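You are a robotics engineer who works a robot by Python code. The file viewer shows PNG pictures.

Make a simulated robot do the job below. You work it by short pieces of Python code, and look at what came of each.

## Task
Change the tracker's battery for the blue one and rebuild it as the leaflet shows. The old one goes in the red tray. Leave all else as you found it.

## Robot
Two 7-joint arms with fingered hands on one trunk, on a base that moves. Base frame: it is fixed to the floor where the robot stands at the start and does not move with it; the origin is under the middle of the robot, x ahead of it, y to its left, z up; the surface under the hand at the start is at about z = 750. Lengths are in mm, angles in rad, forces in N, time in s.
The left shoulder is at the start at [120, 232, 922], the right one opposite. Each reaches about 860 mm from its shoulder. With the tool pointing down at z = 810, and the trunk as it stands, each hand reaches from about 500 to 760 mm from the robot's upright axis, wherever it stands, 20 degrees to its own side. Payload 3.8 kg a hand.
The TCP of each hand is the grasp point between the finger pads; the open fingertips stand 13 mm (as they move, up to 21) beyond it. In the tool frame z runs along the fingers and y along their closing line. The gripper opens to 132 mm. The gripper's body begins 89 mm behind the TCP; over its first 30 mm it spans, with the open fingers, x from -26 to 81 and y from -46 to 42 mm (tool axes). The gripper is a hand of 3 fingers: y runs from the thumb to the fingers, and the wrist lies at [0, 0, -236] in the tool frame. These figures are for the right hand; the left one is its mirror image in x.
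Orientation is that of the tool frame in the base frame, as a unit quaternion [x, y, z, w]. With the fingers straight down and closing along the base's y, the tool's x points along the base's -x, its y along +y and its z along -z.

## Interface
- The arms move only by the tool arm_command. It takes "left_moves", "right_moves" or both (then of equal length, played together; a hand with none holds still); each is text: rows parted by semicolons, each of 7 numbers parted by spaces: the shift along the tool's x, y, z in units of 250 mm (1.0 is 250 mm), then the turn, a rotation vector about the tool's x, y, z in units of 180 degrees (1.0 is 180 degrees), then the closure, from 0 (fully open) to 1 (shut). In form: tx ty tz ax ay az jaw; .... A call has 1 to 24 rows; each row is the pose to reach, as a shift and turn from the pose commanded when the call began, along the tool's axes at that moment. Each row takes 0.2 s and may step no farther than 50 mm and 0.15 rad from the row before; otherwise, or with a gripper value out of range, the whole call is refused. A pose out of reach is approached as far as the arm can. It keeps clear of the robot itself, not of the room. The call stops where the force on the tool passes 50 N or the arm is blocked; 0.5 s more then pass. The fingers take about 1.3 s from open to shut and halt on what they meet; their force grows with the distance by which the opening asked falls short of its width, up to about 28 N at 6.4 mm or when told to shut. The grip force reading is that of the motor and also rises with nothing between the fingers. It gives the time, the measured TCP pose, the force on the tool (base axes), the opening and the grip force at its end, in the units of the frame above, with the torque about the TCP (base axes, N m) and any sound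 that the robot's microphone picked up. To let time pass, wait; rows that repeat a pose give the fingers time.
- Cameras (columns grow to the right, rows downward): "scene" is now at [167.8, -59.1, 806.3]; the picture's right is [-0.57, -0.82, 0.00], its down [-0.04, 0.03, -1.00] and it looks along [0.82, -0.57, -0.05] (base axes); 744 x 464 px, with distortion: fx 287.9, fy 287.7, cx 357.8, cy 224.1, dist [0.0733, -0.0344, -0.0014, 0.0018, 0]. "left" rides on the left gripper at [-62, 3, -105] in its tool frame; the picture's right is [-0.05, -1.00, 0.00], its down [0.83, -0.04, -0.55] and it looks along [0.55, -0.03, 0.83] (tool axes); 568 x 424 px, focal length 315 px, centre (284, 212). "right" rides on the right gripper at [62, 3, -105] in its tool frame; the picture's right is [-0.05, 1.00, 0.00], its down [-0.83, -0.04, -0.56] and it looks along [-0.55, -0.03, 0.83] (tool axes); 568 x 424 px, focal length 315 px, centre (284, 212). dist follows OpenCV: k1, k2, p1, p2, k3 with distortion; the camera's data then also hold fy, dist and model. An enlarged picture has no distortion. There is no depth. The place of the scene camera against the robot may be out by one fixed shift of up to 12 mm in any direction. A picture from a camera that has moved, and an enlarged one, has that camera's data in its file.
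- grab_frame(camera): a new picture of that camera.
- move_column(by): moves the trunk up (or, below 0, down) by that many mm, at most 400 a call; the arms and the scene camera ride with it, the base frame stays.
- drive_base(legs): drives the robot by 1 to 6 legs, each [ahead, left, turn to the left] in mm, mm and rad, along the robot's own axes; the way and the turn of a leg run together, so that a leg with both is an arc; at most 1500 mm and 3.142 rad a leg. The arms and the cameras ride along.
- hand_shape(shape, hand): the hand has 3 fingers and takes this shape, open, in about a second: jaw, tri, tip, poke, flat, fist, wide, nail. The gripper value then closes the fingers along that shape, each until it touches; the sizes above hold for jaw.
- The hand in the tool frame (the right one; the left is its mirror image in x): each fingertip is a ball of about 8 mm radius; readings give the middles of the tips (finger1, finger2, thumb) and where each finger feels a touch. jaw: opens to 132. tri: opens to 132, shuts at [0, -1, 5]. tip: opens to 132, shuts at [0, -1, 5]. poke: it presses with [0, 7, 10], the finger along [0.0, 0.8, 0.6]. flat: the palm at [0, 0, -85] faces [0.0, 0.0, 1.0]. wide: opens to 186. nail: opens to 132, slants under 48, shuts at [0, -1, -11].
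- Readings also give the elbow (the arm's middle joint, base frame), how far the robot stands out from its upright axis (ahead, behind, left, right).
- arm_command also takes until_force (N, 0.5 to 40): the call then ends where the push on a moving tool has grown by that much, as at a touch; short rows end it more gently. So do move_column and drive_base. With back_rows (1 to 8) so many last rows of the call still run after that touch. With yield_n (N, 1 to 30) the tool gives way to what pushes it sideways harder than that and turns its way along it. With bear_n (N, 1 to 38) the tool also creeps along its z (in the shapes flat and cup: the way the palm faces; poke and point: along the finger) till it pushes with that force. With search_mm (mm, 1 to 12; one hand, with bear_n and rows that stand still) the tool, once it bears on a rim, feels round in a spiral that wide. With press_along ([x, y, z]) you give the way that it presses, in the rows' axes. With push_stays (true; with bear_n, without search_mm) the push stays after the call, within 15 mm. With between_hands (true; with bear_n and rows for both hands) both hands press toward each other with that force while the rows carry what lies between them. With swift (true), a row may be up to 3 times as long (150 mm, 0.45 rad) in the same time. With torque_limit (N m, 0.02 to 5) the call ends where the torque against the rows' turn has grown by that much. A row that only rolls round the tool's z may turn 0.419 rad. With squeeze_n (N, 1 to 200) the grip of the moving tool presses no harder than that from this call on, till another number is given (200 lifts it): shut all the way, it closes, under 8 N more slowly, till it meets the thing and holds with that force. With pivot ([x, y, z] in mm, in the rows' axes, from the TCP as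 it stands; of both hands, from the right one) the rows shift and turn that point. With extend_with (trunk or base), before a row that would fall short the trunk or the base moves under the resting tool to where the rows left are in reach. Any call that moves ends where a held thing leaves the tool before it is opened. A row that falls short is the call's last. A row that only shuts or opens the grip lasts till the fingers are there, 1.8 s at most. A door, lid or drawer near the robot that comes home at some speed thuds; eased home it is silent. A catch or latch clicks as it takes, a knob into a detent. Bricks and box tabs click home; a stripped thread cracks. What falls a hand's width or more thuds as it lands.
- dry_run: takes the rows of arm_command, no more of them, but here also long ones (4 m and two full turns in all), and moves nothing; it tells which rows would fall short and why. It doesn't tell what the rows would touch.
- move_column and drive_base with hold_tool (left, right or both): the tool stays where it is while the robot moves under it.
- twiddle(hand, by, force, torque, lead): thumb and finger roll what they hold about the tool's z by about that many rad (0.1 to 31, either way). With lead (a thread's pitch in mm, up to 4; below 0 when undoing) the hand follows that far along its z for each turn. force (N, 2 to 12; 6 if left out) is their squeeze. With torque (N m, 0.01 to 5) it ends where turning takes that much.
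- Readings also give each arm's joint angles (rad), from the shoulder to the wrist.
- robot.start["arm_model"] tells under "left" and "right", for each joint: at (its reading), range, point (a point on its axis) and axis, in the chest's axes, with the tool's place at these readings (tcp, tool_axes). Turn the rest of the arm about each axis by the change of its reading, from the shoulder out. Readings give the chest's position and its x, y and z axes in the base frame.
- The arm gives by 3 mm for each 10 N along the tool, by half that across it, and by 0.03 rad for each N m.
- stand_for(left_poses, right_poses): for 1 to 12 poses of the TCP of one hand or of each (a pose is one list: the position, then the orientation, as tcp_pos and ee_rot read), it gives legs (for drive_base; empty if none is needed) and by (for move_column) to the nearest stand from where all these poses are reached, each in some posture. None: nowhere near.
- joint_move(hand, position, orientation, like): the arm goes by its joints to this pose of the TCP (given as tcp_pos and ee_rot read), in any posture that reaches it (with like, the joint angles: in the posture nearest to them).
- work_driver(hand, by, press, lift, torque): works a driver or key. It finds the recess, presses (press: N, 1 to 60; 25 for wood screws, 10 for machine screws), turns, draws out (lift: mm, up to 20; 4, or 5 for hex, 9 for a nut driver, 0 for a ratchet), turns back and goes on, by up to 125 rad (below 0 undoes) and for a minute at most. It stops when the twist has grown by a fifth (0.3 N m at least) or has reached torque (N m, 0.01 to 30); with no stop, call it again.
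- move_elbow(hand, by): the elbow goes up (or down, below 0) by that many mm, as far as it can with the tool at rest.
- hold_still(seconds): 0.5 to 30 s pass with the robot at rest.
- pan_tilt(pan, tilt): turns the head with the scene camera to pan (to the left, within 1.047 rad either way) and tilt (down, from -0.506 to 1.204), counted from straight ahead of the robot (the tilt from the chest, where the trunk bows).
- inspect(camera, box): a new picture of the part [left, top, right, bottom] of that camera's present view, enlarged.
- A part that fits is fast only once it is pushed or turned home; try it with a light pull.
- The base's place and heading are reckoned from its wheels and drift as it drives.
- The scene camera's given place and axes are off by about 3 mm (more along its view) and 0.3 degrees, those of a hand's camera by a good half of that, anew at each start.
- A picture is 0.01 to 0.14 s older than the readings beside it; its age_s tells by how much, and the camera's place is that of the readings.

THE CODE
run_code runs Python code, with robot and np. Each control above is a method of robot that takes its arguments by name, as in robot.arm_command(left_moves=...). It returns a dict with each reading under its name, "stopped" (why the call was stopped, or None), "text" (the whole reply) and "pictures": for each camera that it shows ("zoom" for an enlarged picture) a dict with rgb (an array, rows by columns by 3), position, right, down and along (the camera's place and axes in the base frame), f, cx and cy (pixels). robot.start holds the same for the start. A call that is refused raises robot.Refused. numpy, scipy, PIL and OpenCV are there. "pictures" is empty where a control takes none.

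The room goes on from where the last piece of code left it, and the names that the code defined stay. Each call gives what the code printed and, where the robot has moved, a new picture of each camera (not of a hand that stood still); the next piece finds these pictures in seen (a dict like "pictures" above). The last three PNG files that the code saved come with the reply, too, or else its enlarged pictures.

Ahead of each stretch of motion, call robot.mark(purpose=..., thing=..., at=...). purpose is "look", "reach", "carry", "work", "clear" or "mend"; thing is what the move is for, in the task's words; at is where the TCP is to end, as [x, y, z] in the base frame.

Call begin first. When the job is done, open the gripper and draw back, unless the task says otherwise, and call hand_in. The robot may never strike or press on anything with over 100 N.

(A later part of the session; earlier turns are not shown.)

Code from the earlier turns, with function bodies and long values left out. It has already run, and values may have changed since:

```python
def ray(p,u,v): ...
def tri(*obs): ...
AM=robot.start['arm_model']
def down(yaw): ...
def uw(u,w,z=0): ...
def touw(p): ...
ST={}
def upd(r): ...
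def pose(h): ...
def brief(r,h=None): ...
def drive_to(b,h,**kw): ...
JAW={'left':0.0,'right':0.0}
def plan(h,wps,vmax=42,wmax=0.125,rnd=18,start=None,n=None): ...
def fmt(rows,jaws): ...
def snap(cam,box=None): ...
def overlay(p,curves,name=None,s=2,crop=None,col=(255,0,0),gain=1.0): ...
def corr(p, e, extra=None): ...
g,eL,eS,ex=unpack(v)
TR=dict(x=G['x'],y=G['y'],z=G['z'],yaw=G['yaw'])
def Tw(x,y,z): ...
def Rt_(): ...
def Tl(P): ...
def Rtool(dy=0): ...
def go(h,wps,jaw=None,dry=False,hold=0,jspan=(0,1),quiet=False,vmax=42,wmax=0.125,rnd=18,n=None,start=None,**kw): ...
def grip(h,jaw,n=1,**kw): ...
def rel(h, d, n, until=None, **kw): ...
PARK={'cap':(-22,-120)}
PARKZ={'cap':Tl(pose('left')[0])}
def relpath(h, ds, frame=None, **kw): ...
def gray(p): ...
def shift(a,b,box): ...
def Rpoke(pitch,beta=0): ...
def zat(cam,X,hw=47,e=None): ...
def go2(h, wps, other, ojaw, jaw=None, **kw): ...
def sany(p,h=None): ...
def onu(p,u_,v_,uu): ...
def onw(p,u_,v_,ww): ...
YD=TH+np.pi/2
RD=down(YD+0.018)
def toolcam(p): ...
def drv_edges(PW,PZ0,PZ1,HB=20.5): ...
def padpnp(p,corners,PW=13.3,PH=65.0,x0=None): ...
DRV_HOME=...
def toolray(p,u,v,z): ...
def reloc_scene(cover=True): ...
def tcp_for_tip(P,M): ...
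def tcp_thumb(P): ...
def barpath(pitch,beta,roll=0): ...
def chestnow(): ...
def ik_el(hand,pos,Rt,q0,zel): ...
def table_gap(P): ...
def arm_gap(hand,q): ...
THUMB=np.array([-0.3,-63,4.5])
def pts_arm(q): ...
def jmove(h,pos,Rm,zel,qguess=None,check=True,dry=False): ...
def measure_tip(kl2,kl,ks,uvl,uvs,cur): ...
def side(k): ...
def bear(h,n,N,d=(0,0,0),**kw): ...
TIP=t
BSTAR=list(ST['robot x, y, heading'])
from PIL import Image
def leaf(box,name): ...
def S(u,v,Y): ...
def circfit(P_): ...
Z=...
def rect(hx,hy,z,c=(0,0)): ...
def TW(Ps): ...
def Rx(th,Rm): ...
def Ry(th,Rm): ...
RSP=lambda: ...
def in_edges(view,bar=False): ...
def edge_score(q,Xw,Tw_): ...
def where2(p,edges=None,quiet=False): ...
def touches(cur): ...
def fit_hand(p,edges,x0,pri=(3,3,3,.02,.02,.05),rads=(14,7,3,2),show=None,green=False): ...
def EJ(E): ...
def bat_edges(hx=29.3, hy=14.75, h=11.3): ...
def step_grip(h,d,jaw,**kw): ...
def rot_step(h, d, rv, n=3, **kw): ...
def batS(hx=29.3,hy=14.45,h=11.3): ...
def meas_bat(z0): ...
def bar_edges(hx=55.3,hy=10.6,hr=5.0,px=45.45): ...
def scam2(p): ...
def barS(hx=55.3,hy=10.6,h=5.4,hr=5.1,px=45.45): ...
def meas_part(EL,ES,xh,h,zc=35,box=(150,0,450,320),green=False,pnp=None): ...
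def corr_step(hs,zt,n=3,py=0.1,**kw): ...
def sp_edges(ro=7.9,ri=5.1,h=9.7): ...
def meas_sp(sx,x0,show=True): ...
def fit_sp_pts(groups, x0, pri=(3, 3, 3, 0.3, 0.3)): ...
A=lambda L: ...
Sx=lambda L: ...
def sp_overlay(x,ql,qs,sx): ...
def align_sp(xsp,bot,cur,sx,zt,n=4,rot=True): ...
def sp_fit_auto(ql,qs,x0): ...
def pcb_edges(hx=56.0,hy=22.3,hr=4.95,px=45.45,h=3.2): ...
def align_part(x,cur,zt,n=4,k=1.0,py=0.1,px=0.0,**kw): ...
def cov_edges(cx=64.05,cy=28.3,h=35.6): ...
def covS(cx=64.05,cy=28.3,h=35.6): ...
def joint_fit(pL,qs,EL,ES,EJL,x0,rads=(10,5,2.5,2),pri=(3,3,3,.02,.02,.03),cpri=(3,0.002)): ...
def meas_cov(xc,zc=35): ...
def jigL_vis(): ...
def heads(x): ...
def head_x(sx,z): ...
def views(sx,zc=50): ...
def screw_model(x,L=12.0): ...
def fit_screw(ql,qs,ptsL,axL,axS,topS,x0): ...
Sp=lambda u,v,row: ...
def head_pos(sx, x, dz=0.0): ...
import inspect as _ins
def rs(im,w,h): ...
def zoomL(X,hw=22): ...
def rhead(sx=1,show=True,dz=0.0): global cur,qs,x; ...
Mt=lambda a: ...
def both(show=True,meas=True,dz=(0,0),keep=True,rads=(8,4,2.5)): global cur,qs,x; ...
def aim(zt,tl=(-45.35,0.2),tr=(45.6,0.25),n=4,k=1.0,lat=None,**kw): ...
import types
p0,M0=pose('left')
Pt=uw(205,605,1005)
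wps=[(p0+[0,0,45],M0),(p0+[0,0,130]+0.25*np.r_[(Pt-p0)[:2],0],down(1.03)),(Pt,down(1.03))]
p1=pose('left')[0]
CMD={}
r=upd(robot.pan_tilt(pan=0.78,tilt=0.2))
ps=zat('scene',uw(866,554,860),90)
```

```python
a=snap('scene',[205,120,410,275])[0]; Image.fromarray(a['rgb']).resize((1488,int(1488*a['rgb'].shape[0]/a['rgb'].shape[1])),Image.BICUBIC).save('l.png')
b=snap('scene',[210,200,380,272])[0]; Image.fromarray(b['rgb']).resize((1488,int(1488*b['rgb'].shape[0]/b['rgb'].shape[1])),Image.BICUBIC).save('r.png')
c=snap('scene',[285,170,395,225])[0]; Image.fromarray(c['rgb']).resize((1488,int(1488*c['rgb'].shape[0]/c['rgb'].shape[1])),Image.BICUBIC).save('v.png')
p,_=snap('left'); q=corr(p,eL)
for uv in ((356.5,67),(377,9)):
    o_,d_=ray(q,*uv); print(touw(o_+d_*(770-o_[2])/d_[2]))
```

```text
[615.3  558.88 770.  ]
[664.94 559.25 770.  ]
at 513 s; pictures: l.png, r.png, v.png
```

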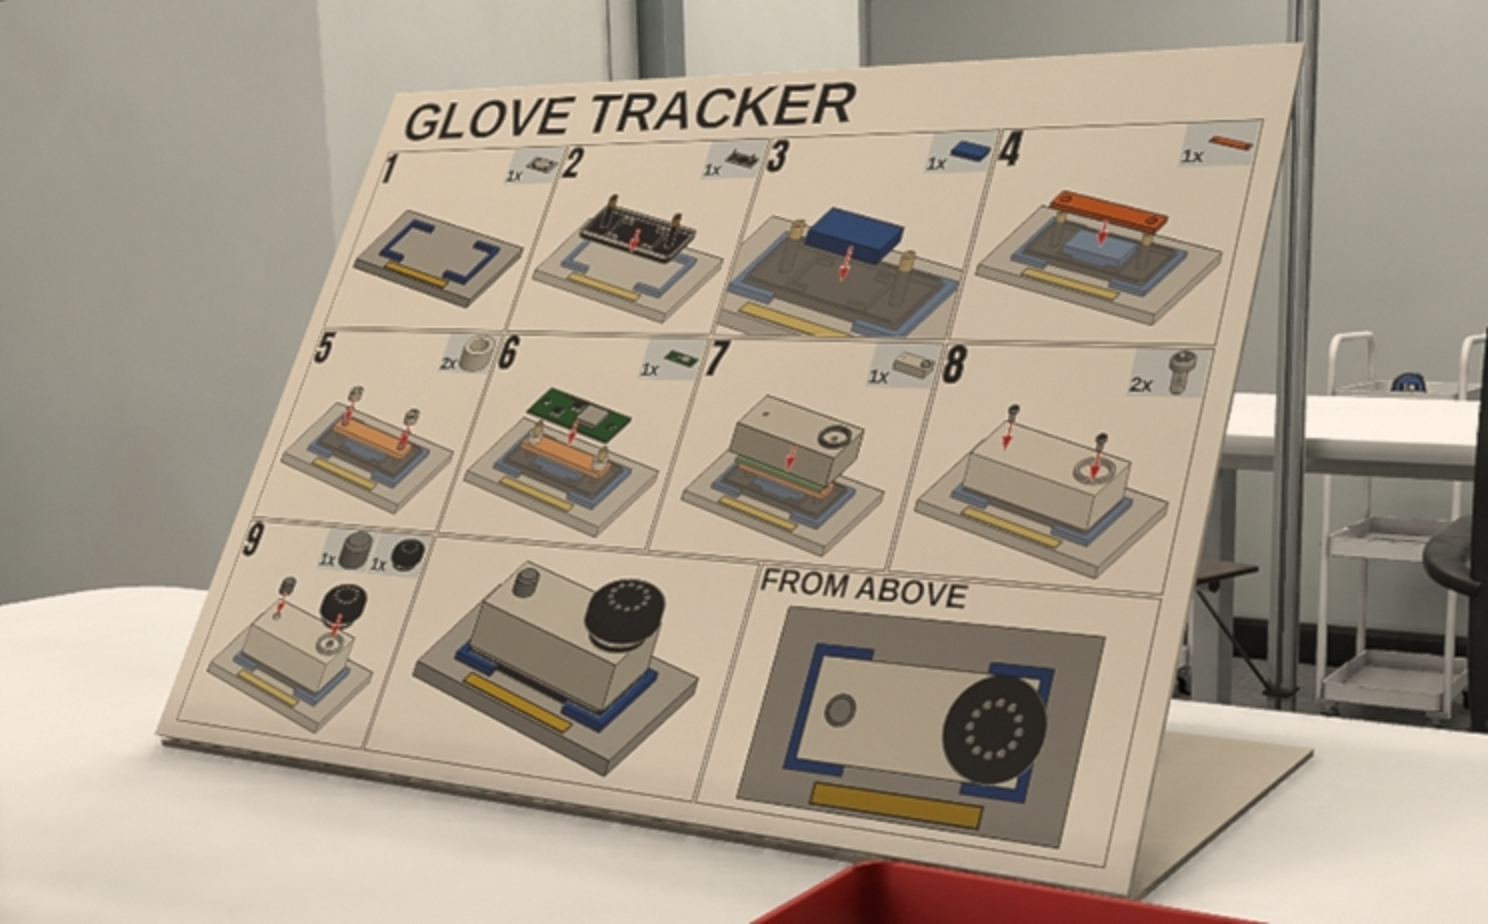

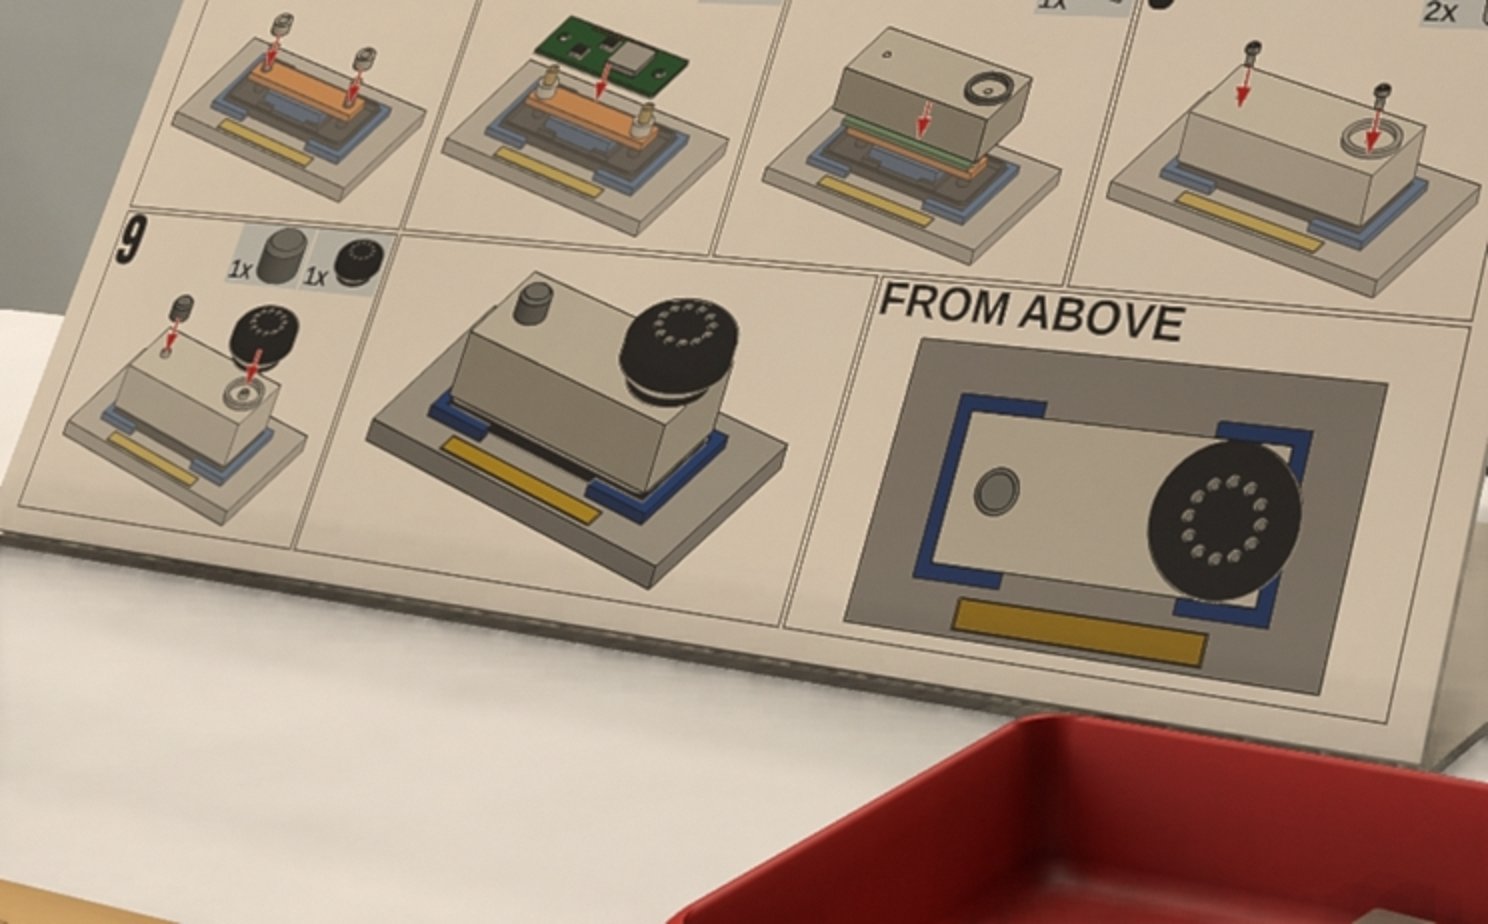

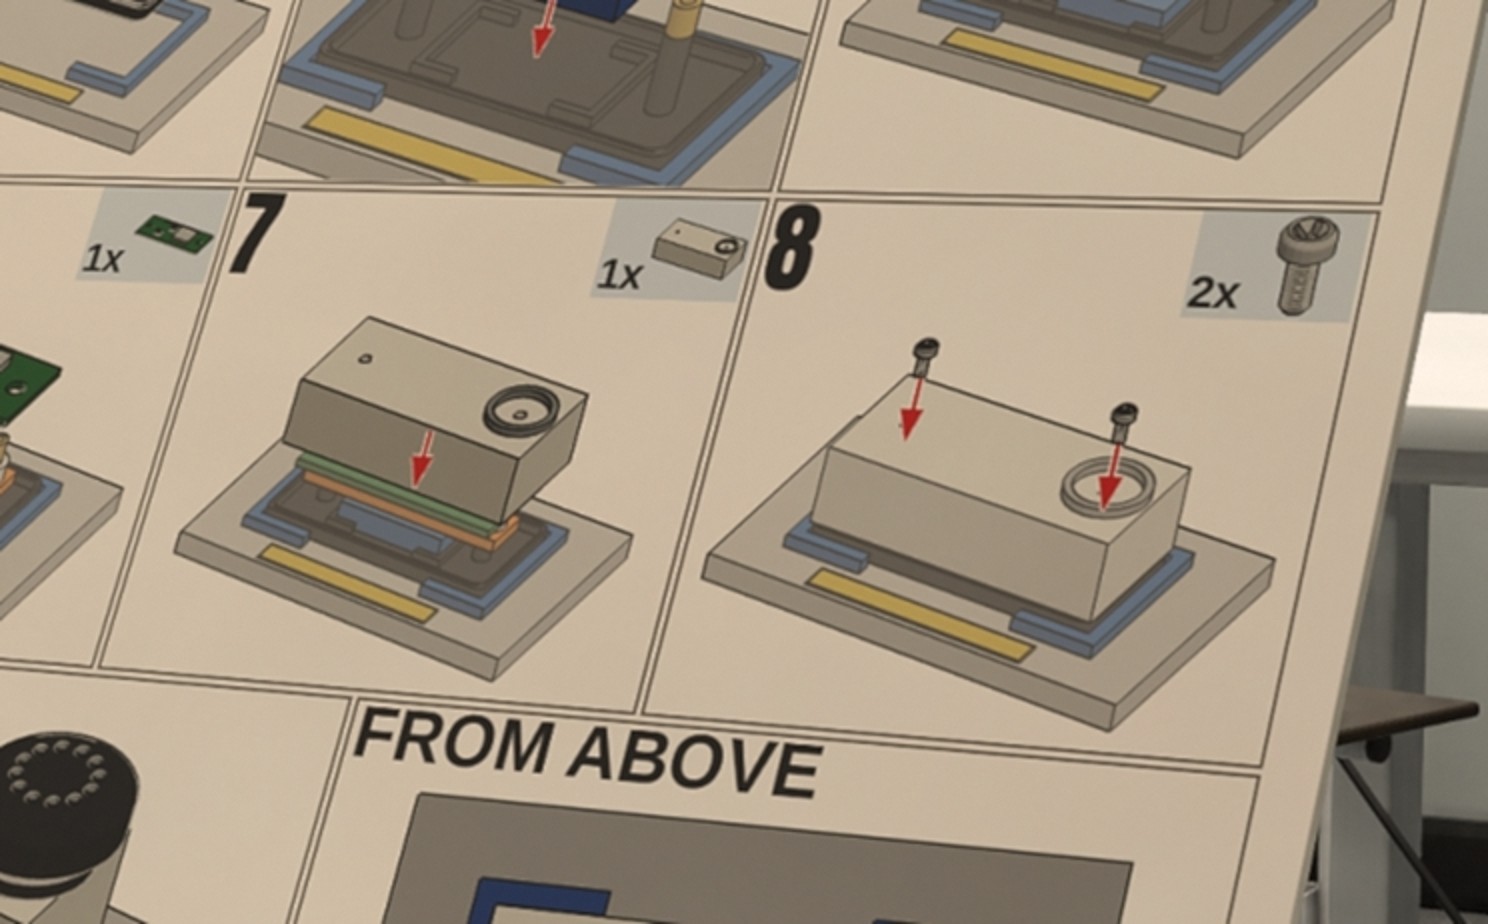

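```python
wps=[(uw(758,465,1003),down(1.33)),(uw(856,490,1000),RD)]
robot.mark(purpose='reach',thing='power driver',at=uw(864,556,898).tolist())
r=go('left',wps,jaw=0.4)
p,_=snap('left'); Image.fromarray(p['rgb']).resize((1136,848),Image.BICUBIC).save('l.png'); PL1=p
Image.fromarray(DRV_HOME['pic']['rgb']).save('r.png')
```

```text
t=516.3 stopped=None
 left: p=[730.6, 662.1, 1000.9] yaw=1.273 z=[-0.002, -0.001, -1.0] F=[-0.5, 0.2, -0.1] T=[0.0, -0.01, -0.02] w=79.3 gf=0.1 q=[1.805, 2.37, -1.325, 1.34, -1.232, 1.763, -0.358]
  left joints allow a turn about the tool's z of: [2.618, -3.491] | stops so far: 2
  err [-2.48  2.22  0.9 ] [-0.0012, 0.0016, 0.0018] in tracker [-941.35 -550.66  232.79] tips [[-12.8, 46.7, 4.9], [11.7, 47.1, 5.4], [-0.1, -49.5, 4.8]] chest z 1050.6
at 516 s; pictures: scene, left, l.png, r.png
```

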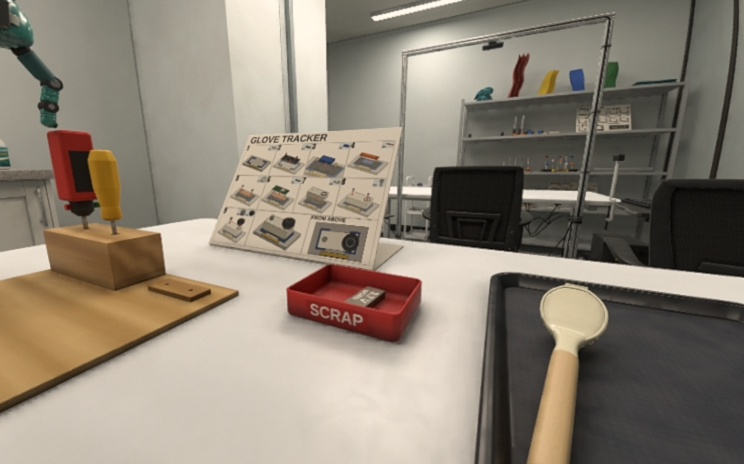

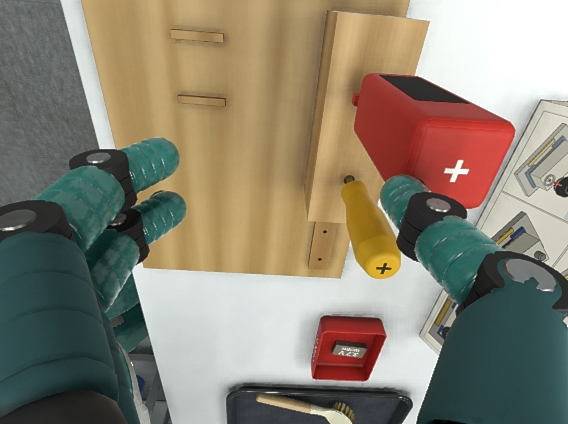

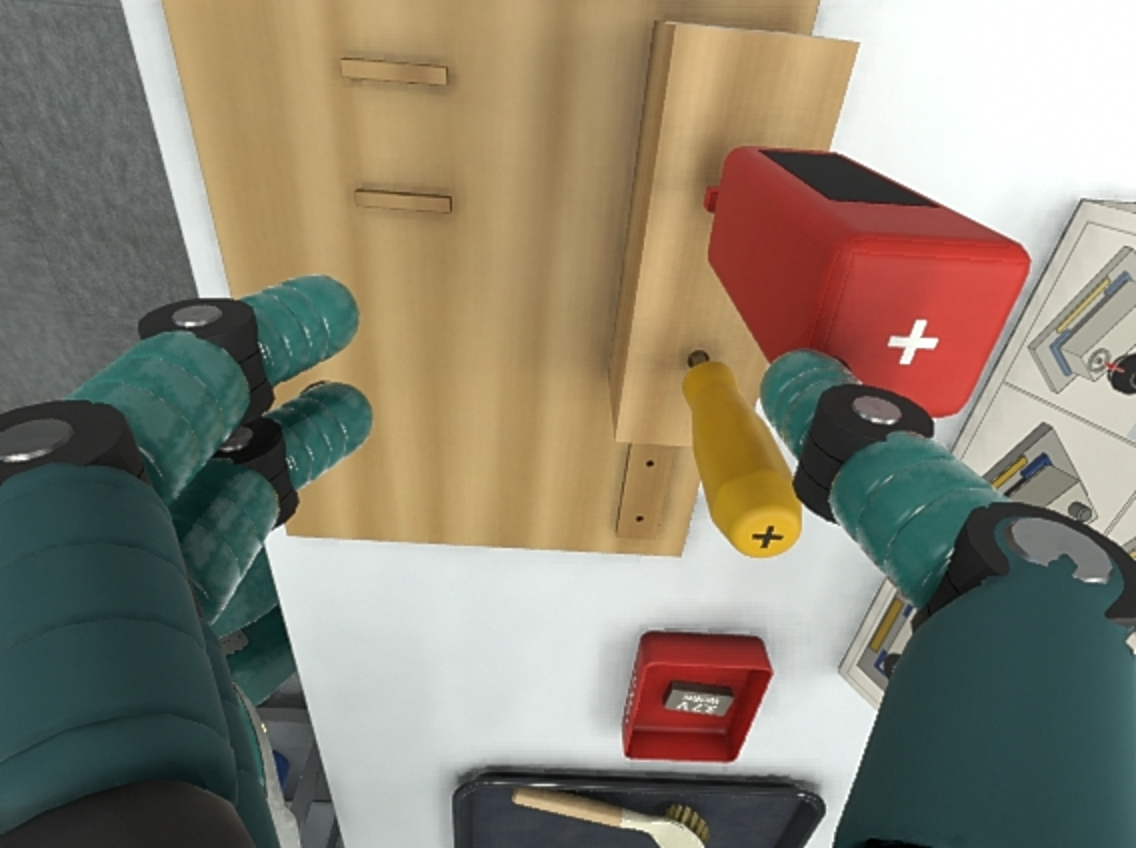

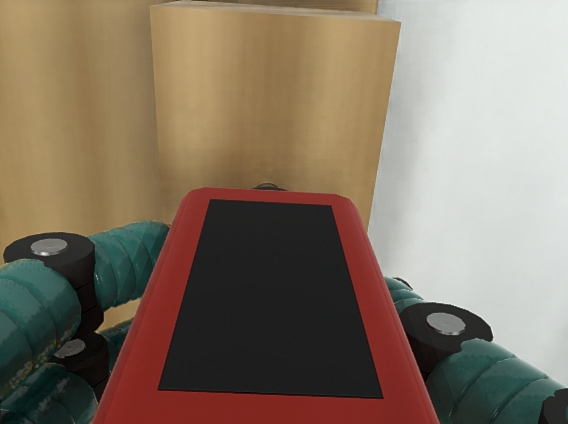

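```python
q=corr(PL1,eL)
for zt in (955,960,965,970,975):
    o_,d_=ray(q,456.2,171.2); print(zt,touw(o_+d_*(zt-o_[2])/d_[2]).round(1))
o_,d_=ray(q,383.7,268.5); print('yellow',touw(o_+d_*(956-o_[2])/d_[2]).round(1))
for uv in ((319.8,259.3),(325,231.7)):
    o_,d_=ray(q,*uv); print(touw(o_+d_*(770-o_[2])/d_[2]))
ps=snap('scene',[30,115,130,240])[0]; qs_=corr(ps,eS); print(ps['rgb'].shape)
cur_=[np.array([uw(865+a*21,554+b*25,z) for a,b in ((-1,-1),(1,-1),(1,1),(-1,1),(-1,-1))]) for z in (965,)]
overlay(qs_,cur_+[np.array([uw(865,554,z) for z in (820,980)])],'v.png',s=2,col=(0,255,255))
```

```text
955 [850.4 579.9 955. ]
960 [852.7 576.6 960. ]
965 [855.  573.4 965. ]
970 [857.2 570.2 970. ]
975 [859.5 567.  975. ]
yellow [779.4 558.8 956. ]
[615.9  557.71 770.  ]
[665.6  557.91 770.  ]
(462, 744, 3)
at 516 s; pictures: v.png
```

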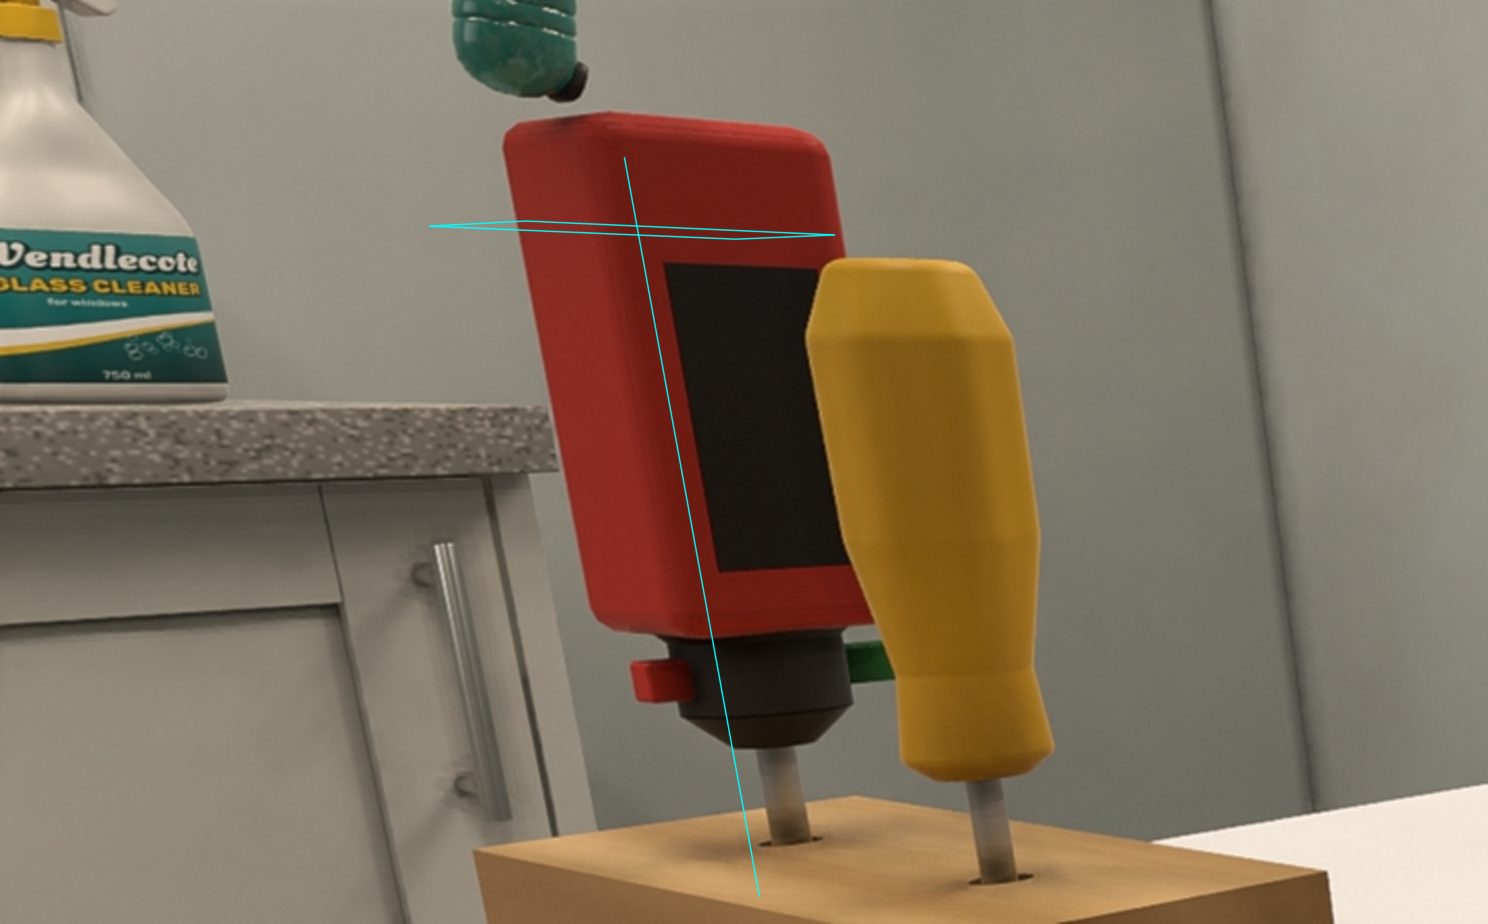

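```python
p0=pose('left')[0]
r=go('left',[(uw(858,494,1014),RD),(uw(864.3,555.4,1012),RD)],jaw=0.5,rnd=5)
p,_=snap('left'); PL2=p; Image.fromarray(p['rgb']).resize((1136,848),Image.BICUBIC).save('l.png'); print(touw(pose('left')[0]))
```

```text
t=517.6 stopped=None
 left: p=[796.0, 648.6, 1013.3] yaw=1.273 z=[-0.002, -0.001, -1.0] F=[0.2, 0.1, 0.6] T=[0.04, -0.03, -0.01] w=64.6 gf=0.1 q=[1.728, 2.133, -1.162, 1.052, -1.318, 1.841, -0.391]
  left joints allow a turn about the tool's z of: [2.618, -3.316] | stops so far: 2
  err [-1.79  1.29  1.3 ] [-0.0012, 0.0016, 0.0018] in tracker [-964.62 -488.06  245.19] tips [[-11.7, 40.4, 4.4], [12.6, 40.2, 5.4], [-0.4, -41.4, 3.9]] chest z 1050.6
[ 864.96  553.29 1013.3 ]
at 518 s; pictures: scene, left, l.png
```

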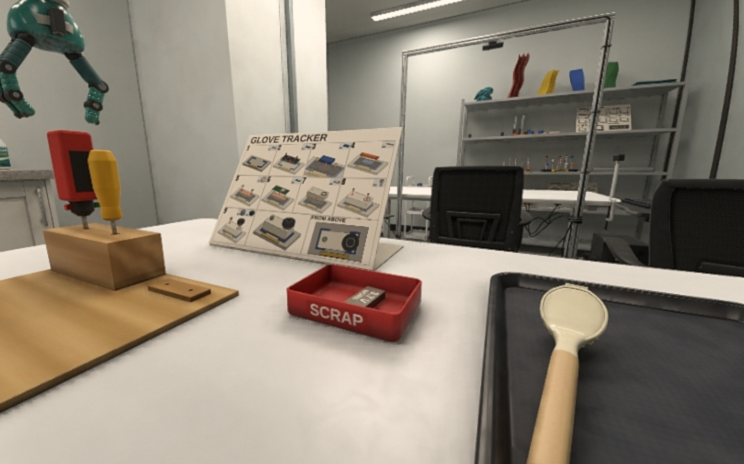

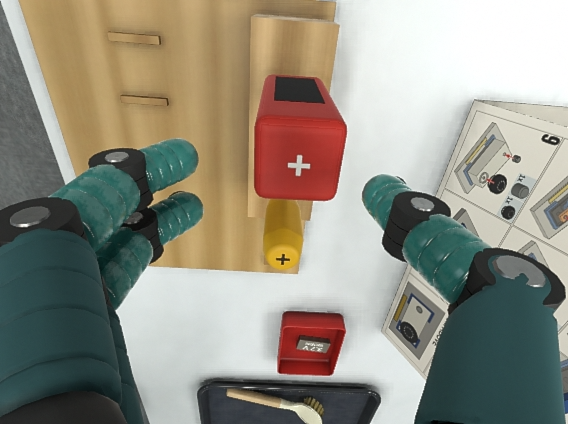

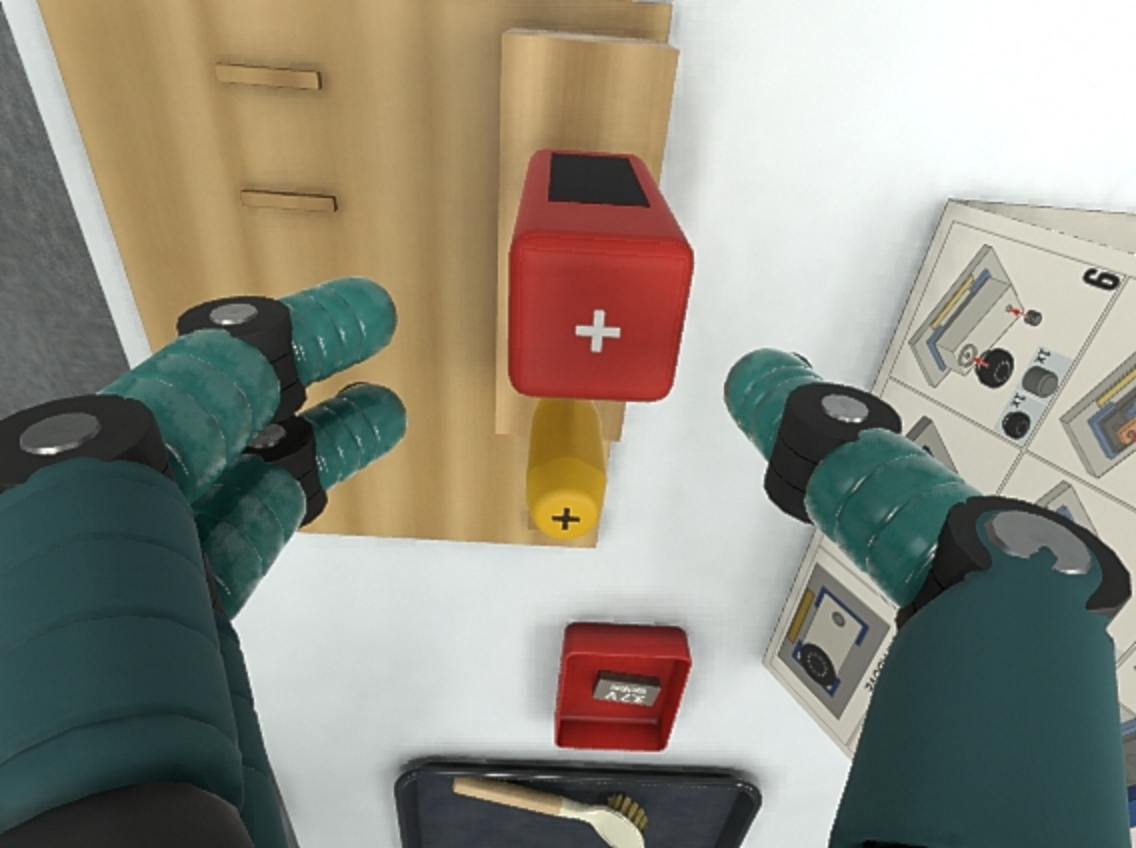

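```python
q1=corr(PL1,eL); q2=corr(PL2,eL)
Xc,e=tri((q1,456.2,171.2),(q2,298.8,165.5)); print(touw(Xc).round(2),e, 'in tool',(pose('left')[1].T@(Xc-pose('left')[0])).round(2))
for uv in ((255.5,116),(346,121),(338,199),(255.5,194)):
    o_,d_=ray(q2,*uv); print(touw(o_+d_*(Xc[2]-2-o_[2])/d_[2]).round(1))
print(touw(DRV_HOME['tcp'][0]))
```

```text
[865.85 558.79 987.36] [0.5996680650321771, 0.5996680650323063] in tool [-0.82 -5.54 25.93]
[886.8 538.6 985.4]
[887.5 576.7 985.4]
[849.  579.9 985.4]
[848.9 539.5 985.4]
[864.08 552.53 898.  ]
at 518 s; pictures: none, as the robot has not moved
```

```python
r=go('left',[(uw(865,558.5,995),RD),(uw(865,558.5,905),RD)],jaw=0.55,rnd=6)
e=touw(pose('left')[0])[:2]-[865.2,557.6]; print('off',e)
c=touw(CMD['left'][0])
r=go('left',[(uw(c[0]-0.7*e[0],c[1]-0.7*e[1],895),RD)],n=4,until_force=2.5)
print(touw(pose('left')[0]))
```

```text
t=519.1 stopped=None
 left: p=[800.7, 650.5, 906.5] yaw=1.273 z=[-0.002, -0.001, -1.0] F=[-0.8, 0.2, 0.4] T=[0.02, 0.05, -0.01] w=60.1 gf=0.1 q=[1.721, 2.169, -1.527, 1.23, -1.15, 1.48, -0.368]
  left joints allow a turn about the tool's z of: [2.618, -3.316] | stops so far: 2
  err [-0.26  3.49  1.5 ] [-0.0012, 0.0016, 0.0018] in tracker [-968.72 -485.09  138.39] tips [[-12.6, 37.6, 5.6], [12.0, 38.0, 4.0], [-0.1, -38.3, 4.5]] chest z 1051.1
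off [ 3.04 -0.44]
t=520.2 stopped=None
 left: p=[799.2, 647.9, 895.0] yaw=1.273 z=[-0.0, -0.003, -1.0] F=[-1.0, 0.2, 0.5] T=[0.02, -0.03, 0.0] w=60.2 gf=0.1 q=[1.712, 2.168, -1.548, 1.248, -1.138, 1.447, -0.361]
  left joints allow a turn about the tool's z of: [2.618, -3.316] | stops so far: 2
  err [-1.38  3.01  0.  ] [-0.0028, 0.0004, 0.0018] in tracker [-965.73 -484.98  126.89] tips [[-12.6, 37.6, 5.6], [12.0, 38.0, 4.0], [-0.1, -38.3, 4.5]] chest z 1051.1
[865.3  556.55 895.  ]
at 520 s; pictures: scene, left
```

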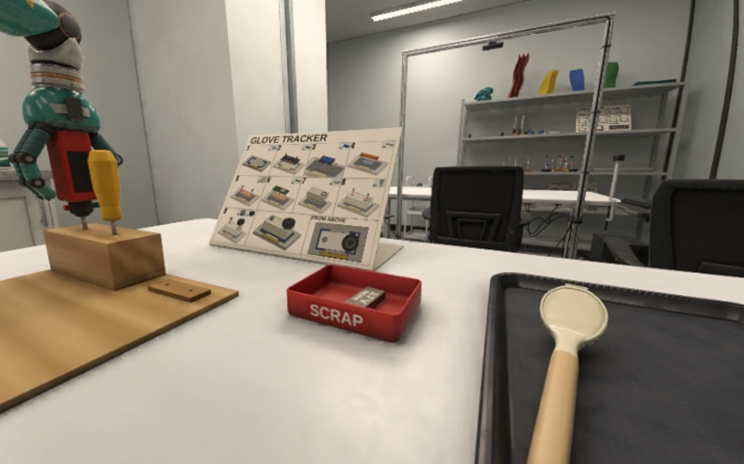

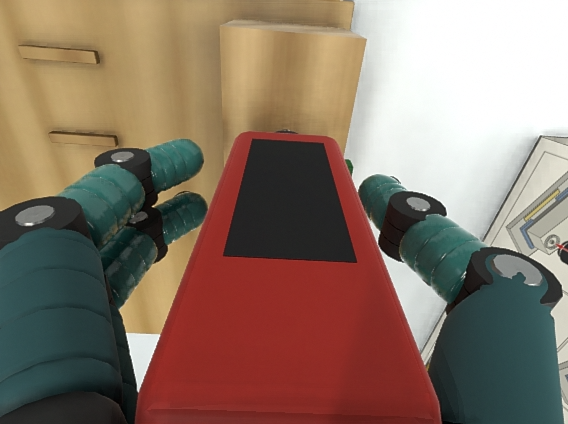

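```python
c=CMD['left'][0]
r=go('left',[(c+uw(0,0.5,3),RD)],n=1)
r=grip('left',1.0,n=2,squeeze_n=200)
print(touw(pose('left')[0]),r['left_wrist_force'])
p,_=snap('left'); DRV2={'tcp':pose('left'),'pic':p,'base':list(ST['robot x, y, heading'])}
Image.fromarray(p['rgb']).save('l.png')
robot.mark(purpose='carry',thing='power driver',at=Tw(-40,-10,234).tolist())
r=rel('left',np.array([0,0,30.]),3)
```

```text
t=520.7 stopped=None
 left: p=[800.3, 647.2, 899.8] yaw=1.273 z=[-0.0, -0.003, -1.0] F=[0.3, -1.1, 0.1] T=[0.01, 0.0, 0.0] w=60.2 gf=0.2 q=[1.712, 2.169, -1.539, 1.246, -1.141, 1.456, -0.361]
  left joints allow a turn about the tool's z of: [2.618, -3.316] | stops so far: 2
  err [-0.75  2.47  1.8 ] [-0.0028, 0.0004, 0.0018] in tracker [-965.72 -483.68  131.69] tips [[-12.6, 37.6, 5.6], [12.0, 38.0, 4.0], [-0.1, -38.3, 4.5]] chest z 1051.1
t=522.3 stopped=None
 left: p=[799.9, 646.3, 899.5] yaw=1.273 z=[-0.002, -0.001, -1.0] F=[0.6, 0.0, -0.7] T=[0.01, 0.01, 0.01] w=37.5 gf=27.8 q=[1.712, 2.168, -1.541, 1.246, -1.141, 1.454, -0.361]
  left_touch: [[-10.3, 21.2, 4.9], [12.1, 21.1, 4.5], [-0.6, -21.8, 4.0]] | left joints allow a turn about the tool's z of: [2.618, -3.316] | stops so far: 2
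  tips [[-11.9, 26.1, 5.4], [11.4, 25.9, 4.8], [-0.2, -27.4, 4.4]]
[864.   557.72 899.5 ] [0.6, 0.0, -0.7]
t=523.3 stopped=None
 left: p=[800.8, 647.5, 928.5] yaw=1.274 z=[-0.0, -0.003, -1.0] F=[0.6, 0.0, -3.5] T=[0.01, 0.04, 0.01] w=37.5 gf=27.8 q=[1.709, 2.171, -1.445, 1.208, -1.171, 1.552, -0.363]
  left_touch: [[-10.9, 20.5, 4.8], [12.6, 21.2, 4.8], [-0.2, -21.2, 3.5]] | left joints allow a turn about the tool's z of: [2.618, -3.316] | stops so far: 2
  in tracker [-966.24 -483.41  160.39]
at 523 s; pictures: scene, left, l.png
```

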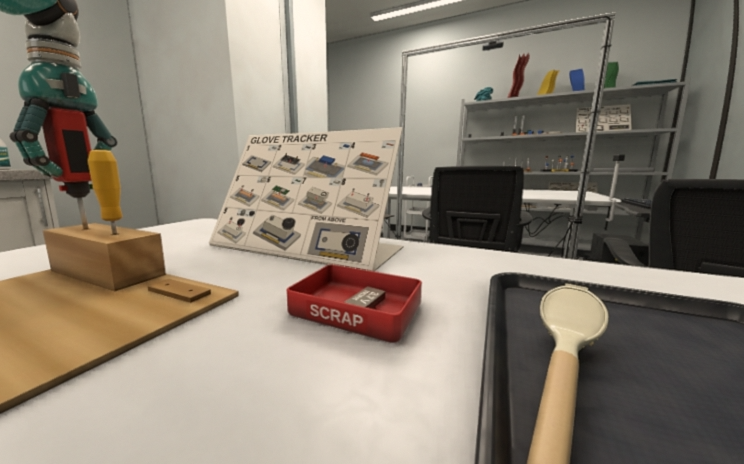

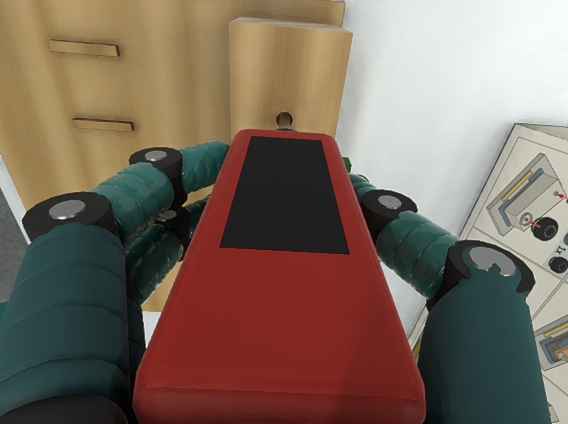

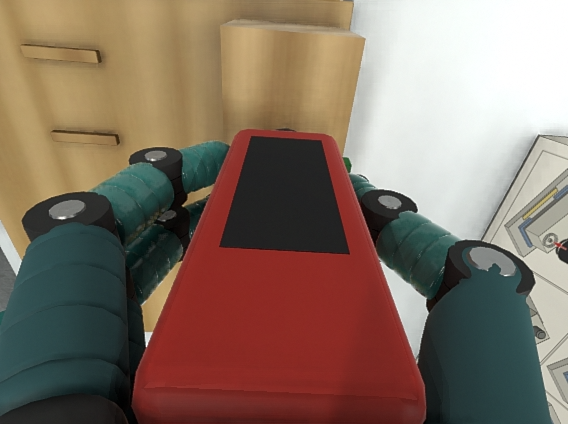

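```python
c=CMD['left'][0]
wps=[(c+[0,0,58],RD),(uw(858,478,994),RD),(uw(760,458,1000),down(1.33)),(uw(600,492,1005),down(1.45))]
r=go('left',wps,rnd=10)
r=drive_to(BSTAR[:2],BSTAR[2]); CMD={}; brief(r)
r=upd(robot.pan_tilt(pan=0.39,tilt=0.3))
p=reloc_scene(True)
```

```text
t=526.3 stopped=None
 left: p=[653.4, 418.1, 1005.3] yaw=1.446 z=[0.001, 0.001, -1.0] F=[0.0, -0.1, -3.2] T=[0.04, -0.01, 0.01] w=37.5 gf=28.9 q=[1.738, 2.402, -0.937, 2.15, -0.983, 1.693, 0.675]
  left_touch: [[-11.6, 20.3, 4.6], [12.0, 20.6, 5.9], [-0.6, -20.4, 4.1]] | left joints allow a turn about the tool's z of: [3.84, -2.443] | stops so far: 2
  err [-1.53  2.01  0.3 ] [0.0013, -0.0015, -0.0037] in tracker [-693.58 -486.58  237.19] tips [[-11.9, 26.1, 5.4], [11.4, 25.9, 4.8], [-0.2, -27.4, 4.4]] chest z 1050.7
leg [  69.62 -200.96] -0.41400000000000003
at [122.1, -36.5, -0.878] wanted [113.9, -40.4] -0.894
t=528.8 stopped=None
 left: p=[654.1, 24.4, 1006.1] yaw=1.043 z=[0.0, 0.0, -1.0] F=[-0.6, 0.6, -4.3] T=[-0.02, 0.02, 0.05] w=37.5 gf=28.1 q=[1.738, 2.402, -0.939, 2.149, -0.983, 1.693, 0.672]
 right: p=[202.4, -533.5, 958.1] yaw=1.898 z=[0.609, 0.204, -0.767] F=[-0.5, 0.5, 0.3] T=[0.0, 0.02, -0.03] w=109.3 gf=0.2 q=[2.707, 2.026, -2.073, 2.159, -0.922, 1.023, -0.707]
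  left_touch: [[-11.1, 21.7, 5.0], [12.4, 21.5, 4.6], [-0.3, -20.1, 4.0]] | stops so far: 2
fit [1.77, -1.37, 0.09] [-0.0006, -0.0005, 0.0022] n [155] rms 0.91
{'x': np.float64(695.5797994689618), 'y': np.float64(-428.7565970996766), 'z': np.float64(768.1148753096533), 'yaw': np.float64(-2.128097224524318)}
at 530 s; pictures: scene, right, left, ov.png
```

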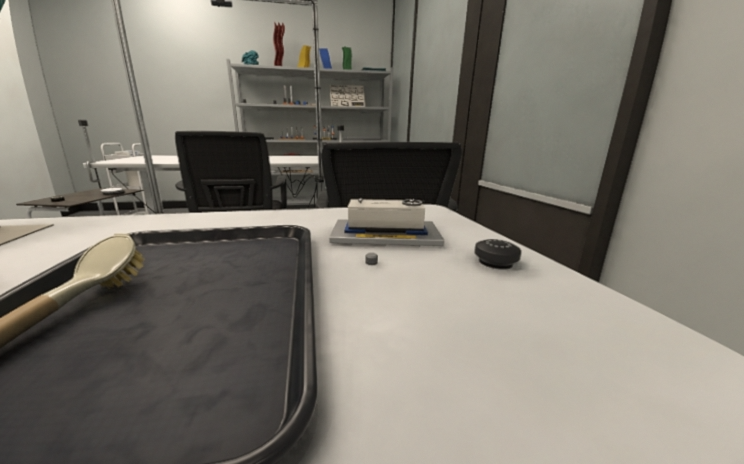

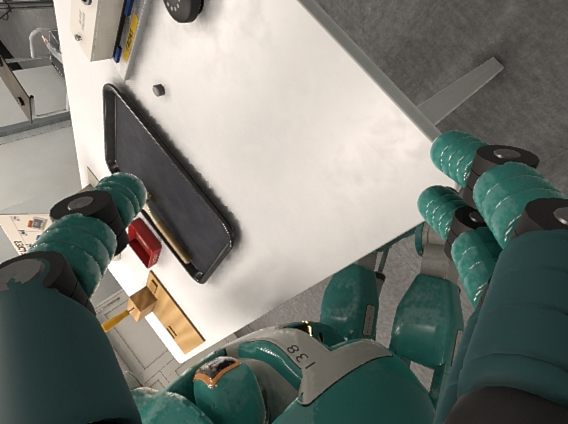

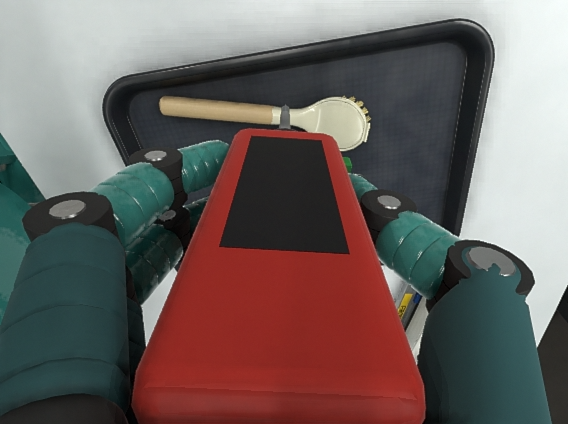

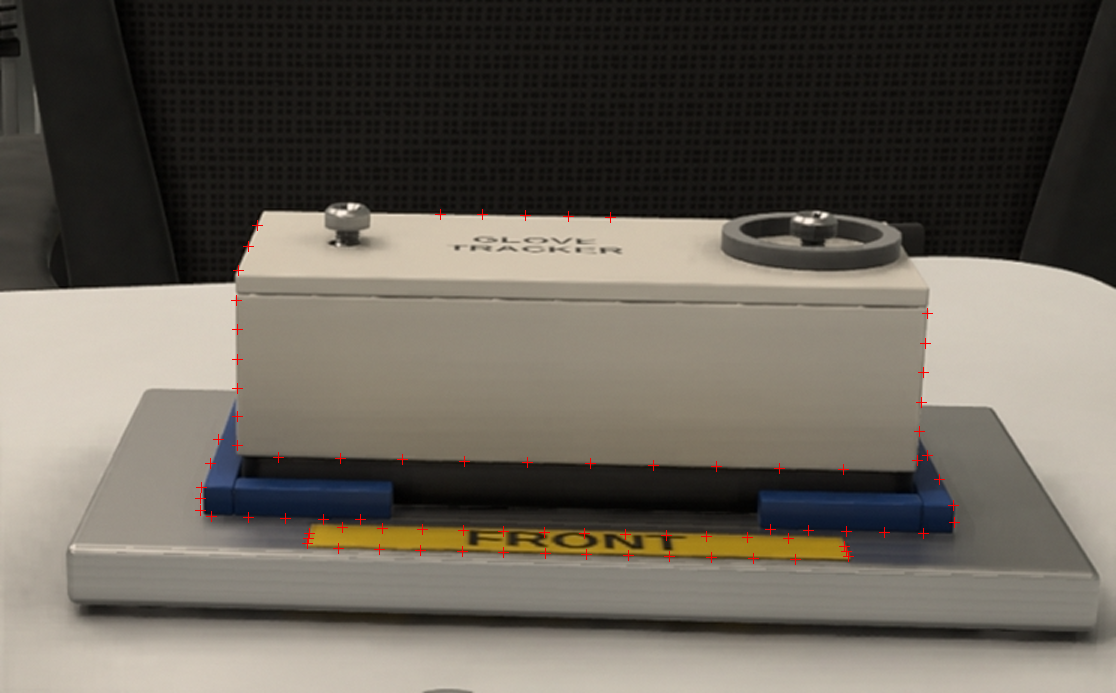

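```python
print(THUMB, Tl(pose('right')[0]), Tl(pose('left')[0]))
PB=Tw(-40,-10,234); dyB=-2.05
pl,Ml=pose('left')
wpsB=[(pl+0.5*(PB-pl),Rtool(dyB/2)),(PB,Rtool(dyB))]
rows,f=plan('left',wpsB,42,0.125,18,start=pose('left')); print(len(rows))
print(robot.dry_run(left_moves=fmt(rows,[1.0]*len(rows)))['text'])
print(np.array(AM['left']['range']).round(2))
RA=Rpoke(np.radians(26),np.radians(-50))
BAR=PB+Rtool(dyB)@np.array([-0.5,-31.8,28.9]); bd=Rtool(dyB)@np.array([0,1,0.]); print(Tl(BAR),bd@Rt_())
pre=BAR-bd*70-RA@np.array(THUMB); print(Tl(pre))
jmove('right',pre,RA,1050,qguess=np.array([1.93,0.85,-1.33,1.79,-1.95,0.42,0.40]),dry=True)
```

```text
[ -0.3 -63.    4.5] [ 350.64 -362.71  190.09] [-361.23 -274.7   238.79]
20
every row is in reach
left fingertips at the last pose, as now bent (base frame): [[737.0, -387.0, 997.0], [724.0, -367.0, 997.0], [685.0, -404.0, 998.0]]
[[-1.15  2.97]
 [-0.4   2.57]
 [-2.57  2.57]
 [ 0.03  2.51]
 [-2.86  2.86]
 [-2.01  2.01]
 [-3.    3.  ]]
[-11.55 -24.22 205.1 ] [-0.89  0.46  0.  ]
[-360.85 -512.22 -235.49]
q [ 1.04 -0.4  -2.27  0.8  -1.26 -0.68  0.19] err 0.78 elbow [ 170.84 -196.38  778.62]
   0.1 gap 377 tcp T [ 365.21 -307.72  138.16] uw [-471.65  409.25  906.27]
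   0.25 gap 285 tcp T [ 356.76 -240.09   26.63] uw [-479.46  476.96  794.74]
   0.5 gap 37 tcp T [ 233.25 -218.59 -205.92] uw [-364.56  527.12  562.19]
   0.75 gap 0 tcp T [ -41.21 -343.1  -354.23] uw [-68.42 471.21 413.89]
   1 gap 30 tcp T [-360.42 -512.13 -235.07] uw [281.76 382.66 533.05]
at 530 s; pictures: scene
```

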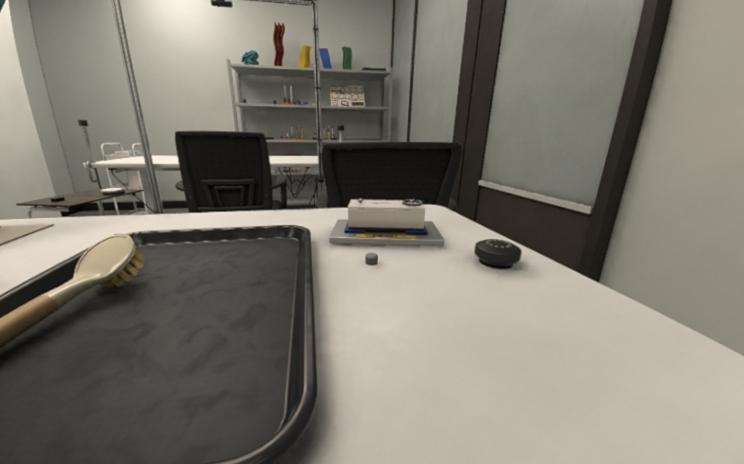

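```python
print(Z); 
Z=np.array([0,0,1.0])
RA=Rpoke(np.radians(26),np.radians(-50)); print((Rt_().T@RA).round(2))
pre=BAR-bd*70-RA@np.array(THUMB); print(Tl(pre))
jmove('right',pre,RA,1050,qguess=np.array([1.93,0.85,-1.33,1.79,-1.95,0.42,0.40]),dry=True)
end=BAR+bd*8-RA@np.array(THUMB); print(ik_el('right',end,RA,np.array([1.93,0.85,-1.33,1.79,-1.95,0.42,0.40]),1050))
print(ST['right_joint angles'],ST['right_fingertips'],ST['right_elbow'] if 'right_elbow' in ST else [k for k in ST])
```

```text
8
[[ 0.64  0.34 -0.69]
 [ 0.77 -0.28  0.58]
 [ 0.   -0.9  -0.44]]
[ 75.01 -76.62 150.45]
q [ 1.91  0.9  -1.34  1.62 -1.43  0.36 -0.16] err 0.0 elbow [  94.87 -564.73 1050.  ]
   0.1 gap 416 tcp T [ 357.99 -328.44  192.23] uw [-459.72  390.83  960.34]
   0.25 gap 415 tcp T [ 349.72 -272.21  193.82] uw [-465.01  447.42  961.94]
   0.5 gap 386 tcp T [ 291.01 -182.04  185.57] uw [-429.34  548.93  953.68]
   0.75 gap 331 tcp T [ 190.05 -114.02  166.68] uw [-347.38  638.95  934.79]
   1 gap 269 tcp T [ 75.01 -76.62 150.45] uw [-244.49  702.55  918.56]
(array([ 1.98,  0.68, -1.38,  1.42, -1.5 ,  0.36, -0.07]), np.float64(1.1339290934816181e-12), array([ 163.61, -534.19, 1050.  ]))
[2.707, 2.026, -2.073, 2.159, -0.923, 1.023, -0.707] [[12.2, 63.0, 5.1], [-12.2, 62.6, 6.4], [0.6, -63.3, 4.0]] [-221.8, -479.8, 1130.2]
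at 530 s; pictures: none, as the robot has not moved
```

```python
robot.mark(purpose='carry',thing='power driver',at=PB.tolist())
r=go('left',wpsB)
pl,Ml=pose('left'); BAR=pl+Ml@np.array([-0.5,-31.8,28.9]); bd=Ml@np.array([0,1,0.]); bd[2]=0
pre=BAR-bd*45-RA@np.array(THUMB)
robot.mark(purpose='reach',thing="driver's direction bar",at=pre.tolist())
r=jmove('right',pre,RA,1050,qguess=np.array([1.93,0.85,-1.33,1.7,-1.5,0.38,-0.1]),check=False)
ps=zat('scene',BAR-bd*15,42); pr=snap('right')[0]
Image.fromarray(np.hstack([ps['rgb'][:424],pr['rgb']])).save('v.png')
```

```text
t=534.2 stopped=None
 left: p=[707.4, -390.3, 1002.2] yaw=-1.036 z=[0.002, 0.003, -1.0] F=[0.4, 0.5, -3.2] T=[0.0, 0.0, -0.04] w=37.3 gf=27.9 q=[2.239, 0.934, -1.283, 0.923, -1.445, 1.859, -1.21]
  left_touch: [[-10.8, 19.3, 5.2], [12.3, 20.9, 4.6], [-0.5, -21.4, 4.1]] | left joints allow a turn about the tool's z of: [1.745, -4.189] | stops so far: 2
  err [-0.85 -0.78  0.09] [0.0035, -0.002, 0.0009] in tracker [-38.89 -10.31 234.09] tips [[-11.9, 26.1, 5.4], [11.4, 25.9, 4.8], [-0.2, -27.4, 4.4]] chest z 1052.0
q [ 1.92  0.83 -1.35  1.57 -1.48  0.36 -0.11] err 0.0 elbow [ 116.49 -557.89 1050.  ]
t=537.2 stopped=None
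 right: p=[611.7, -439.7, 918.1] yaw=1.880 z=[0.854, 0.279, -0.44] F=[0.1, 0.5, 0.5] T=[0.01, -0.01, -0.01] w=109.3 gf=0.1 q=[1.909, 0.831, -1.328, 1.566, -1.489, 0.382, -0.112]
  left_touch: [[-11.2, 20.0, 5.3], [11.5, 21.1, 6.2], [0.4, -21.0, 4.4]] | stops so far: 2
at 537 s; pictures: scene, right, left, v.png
```

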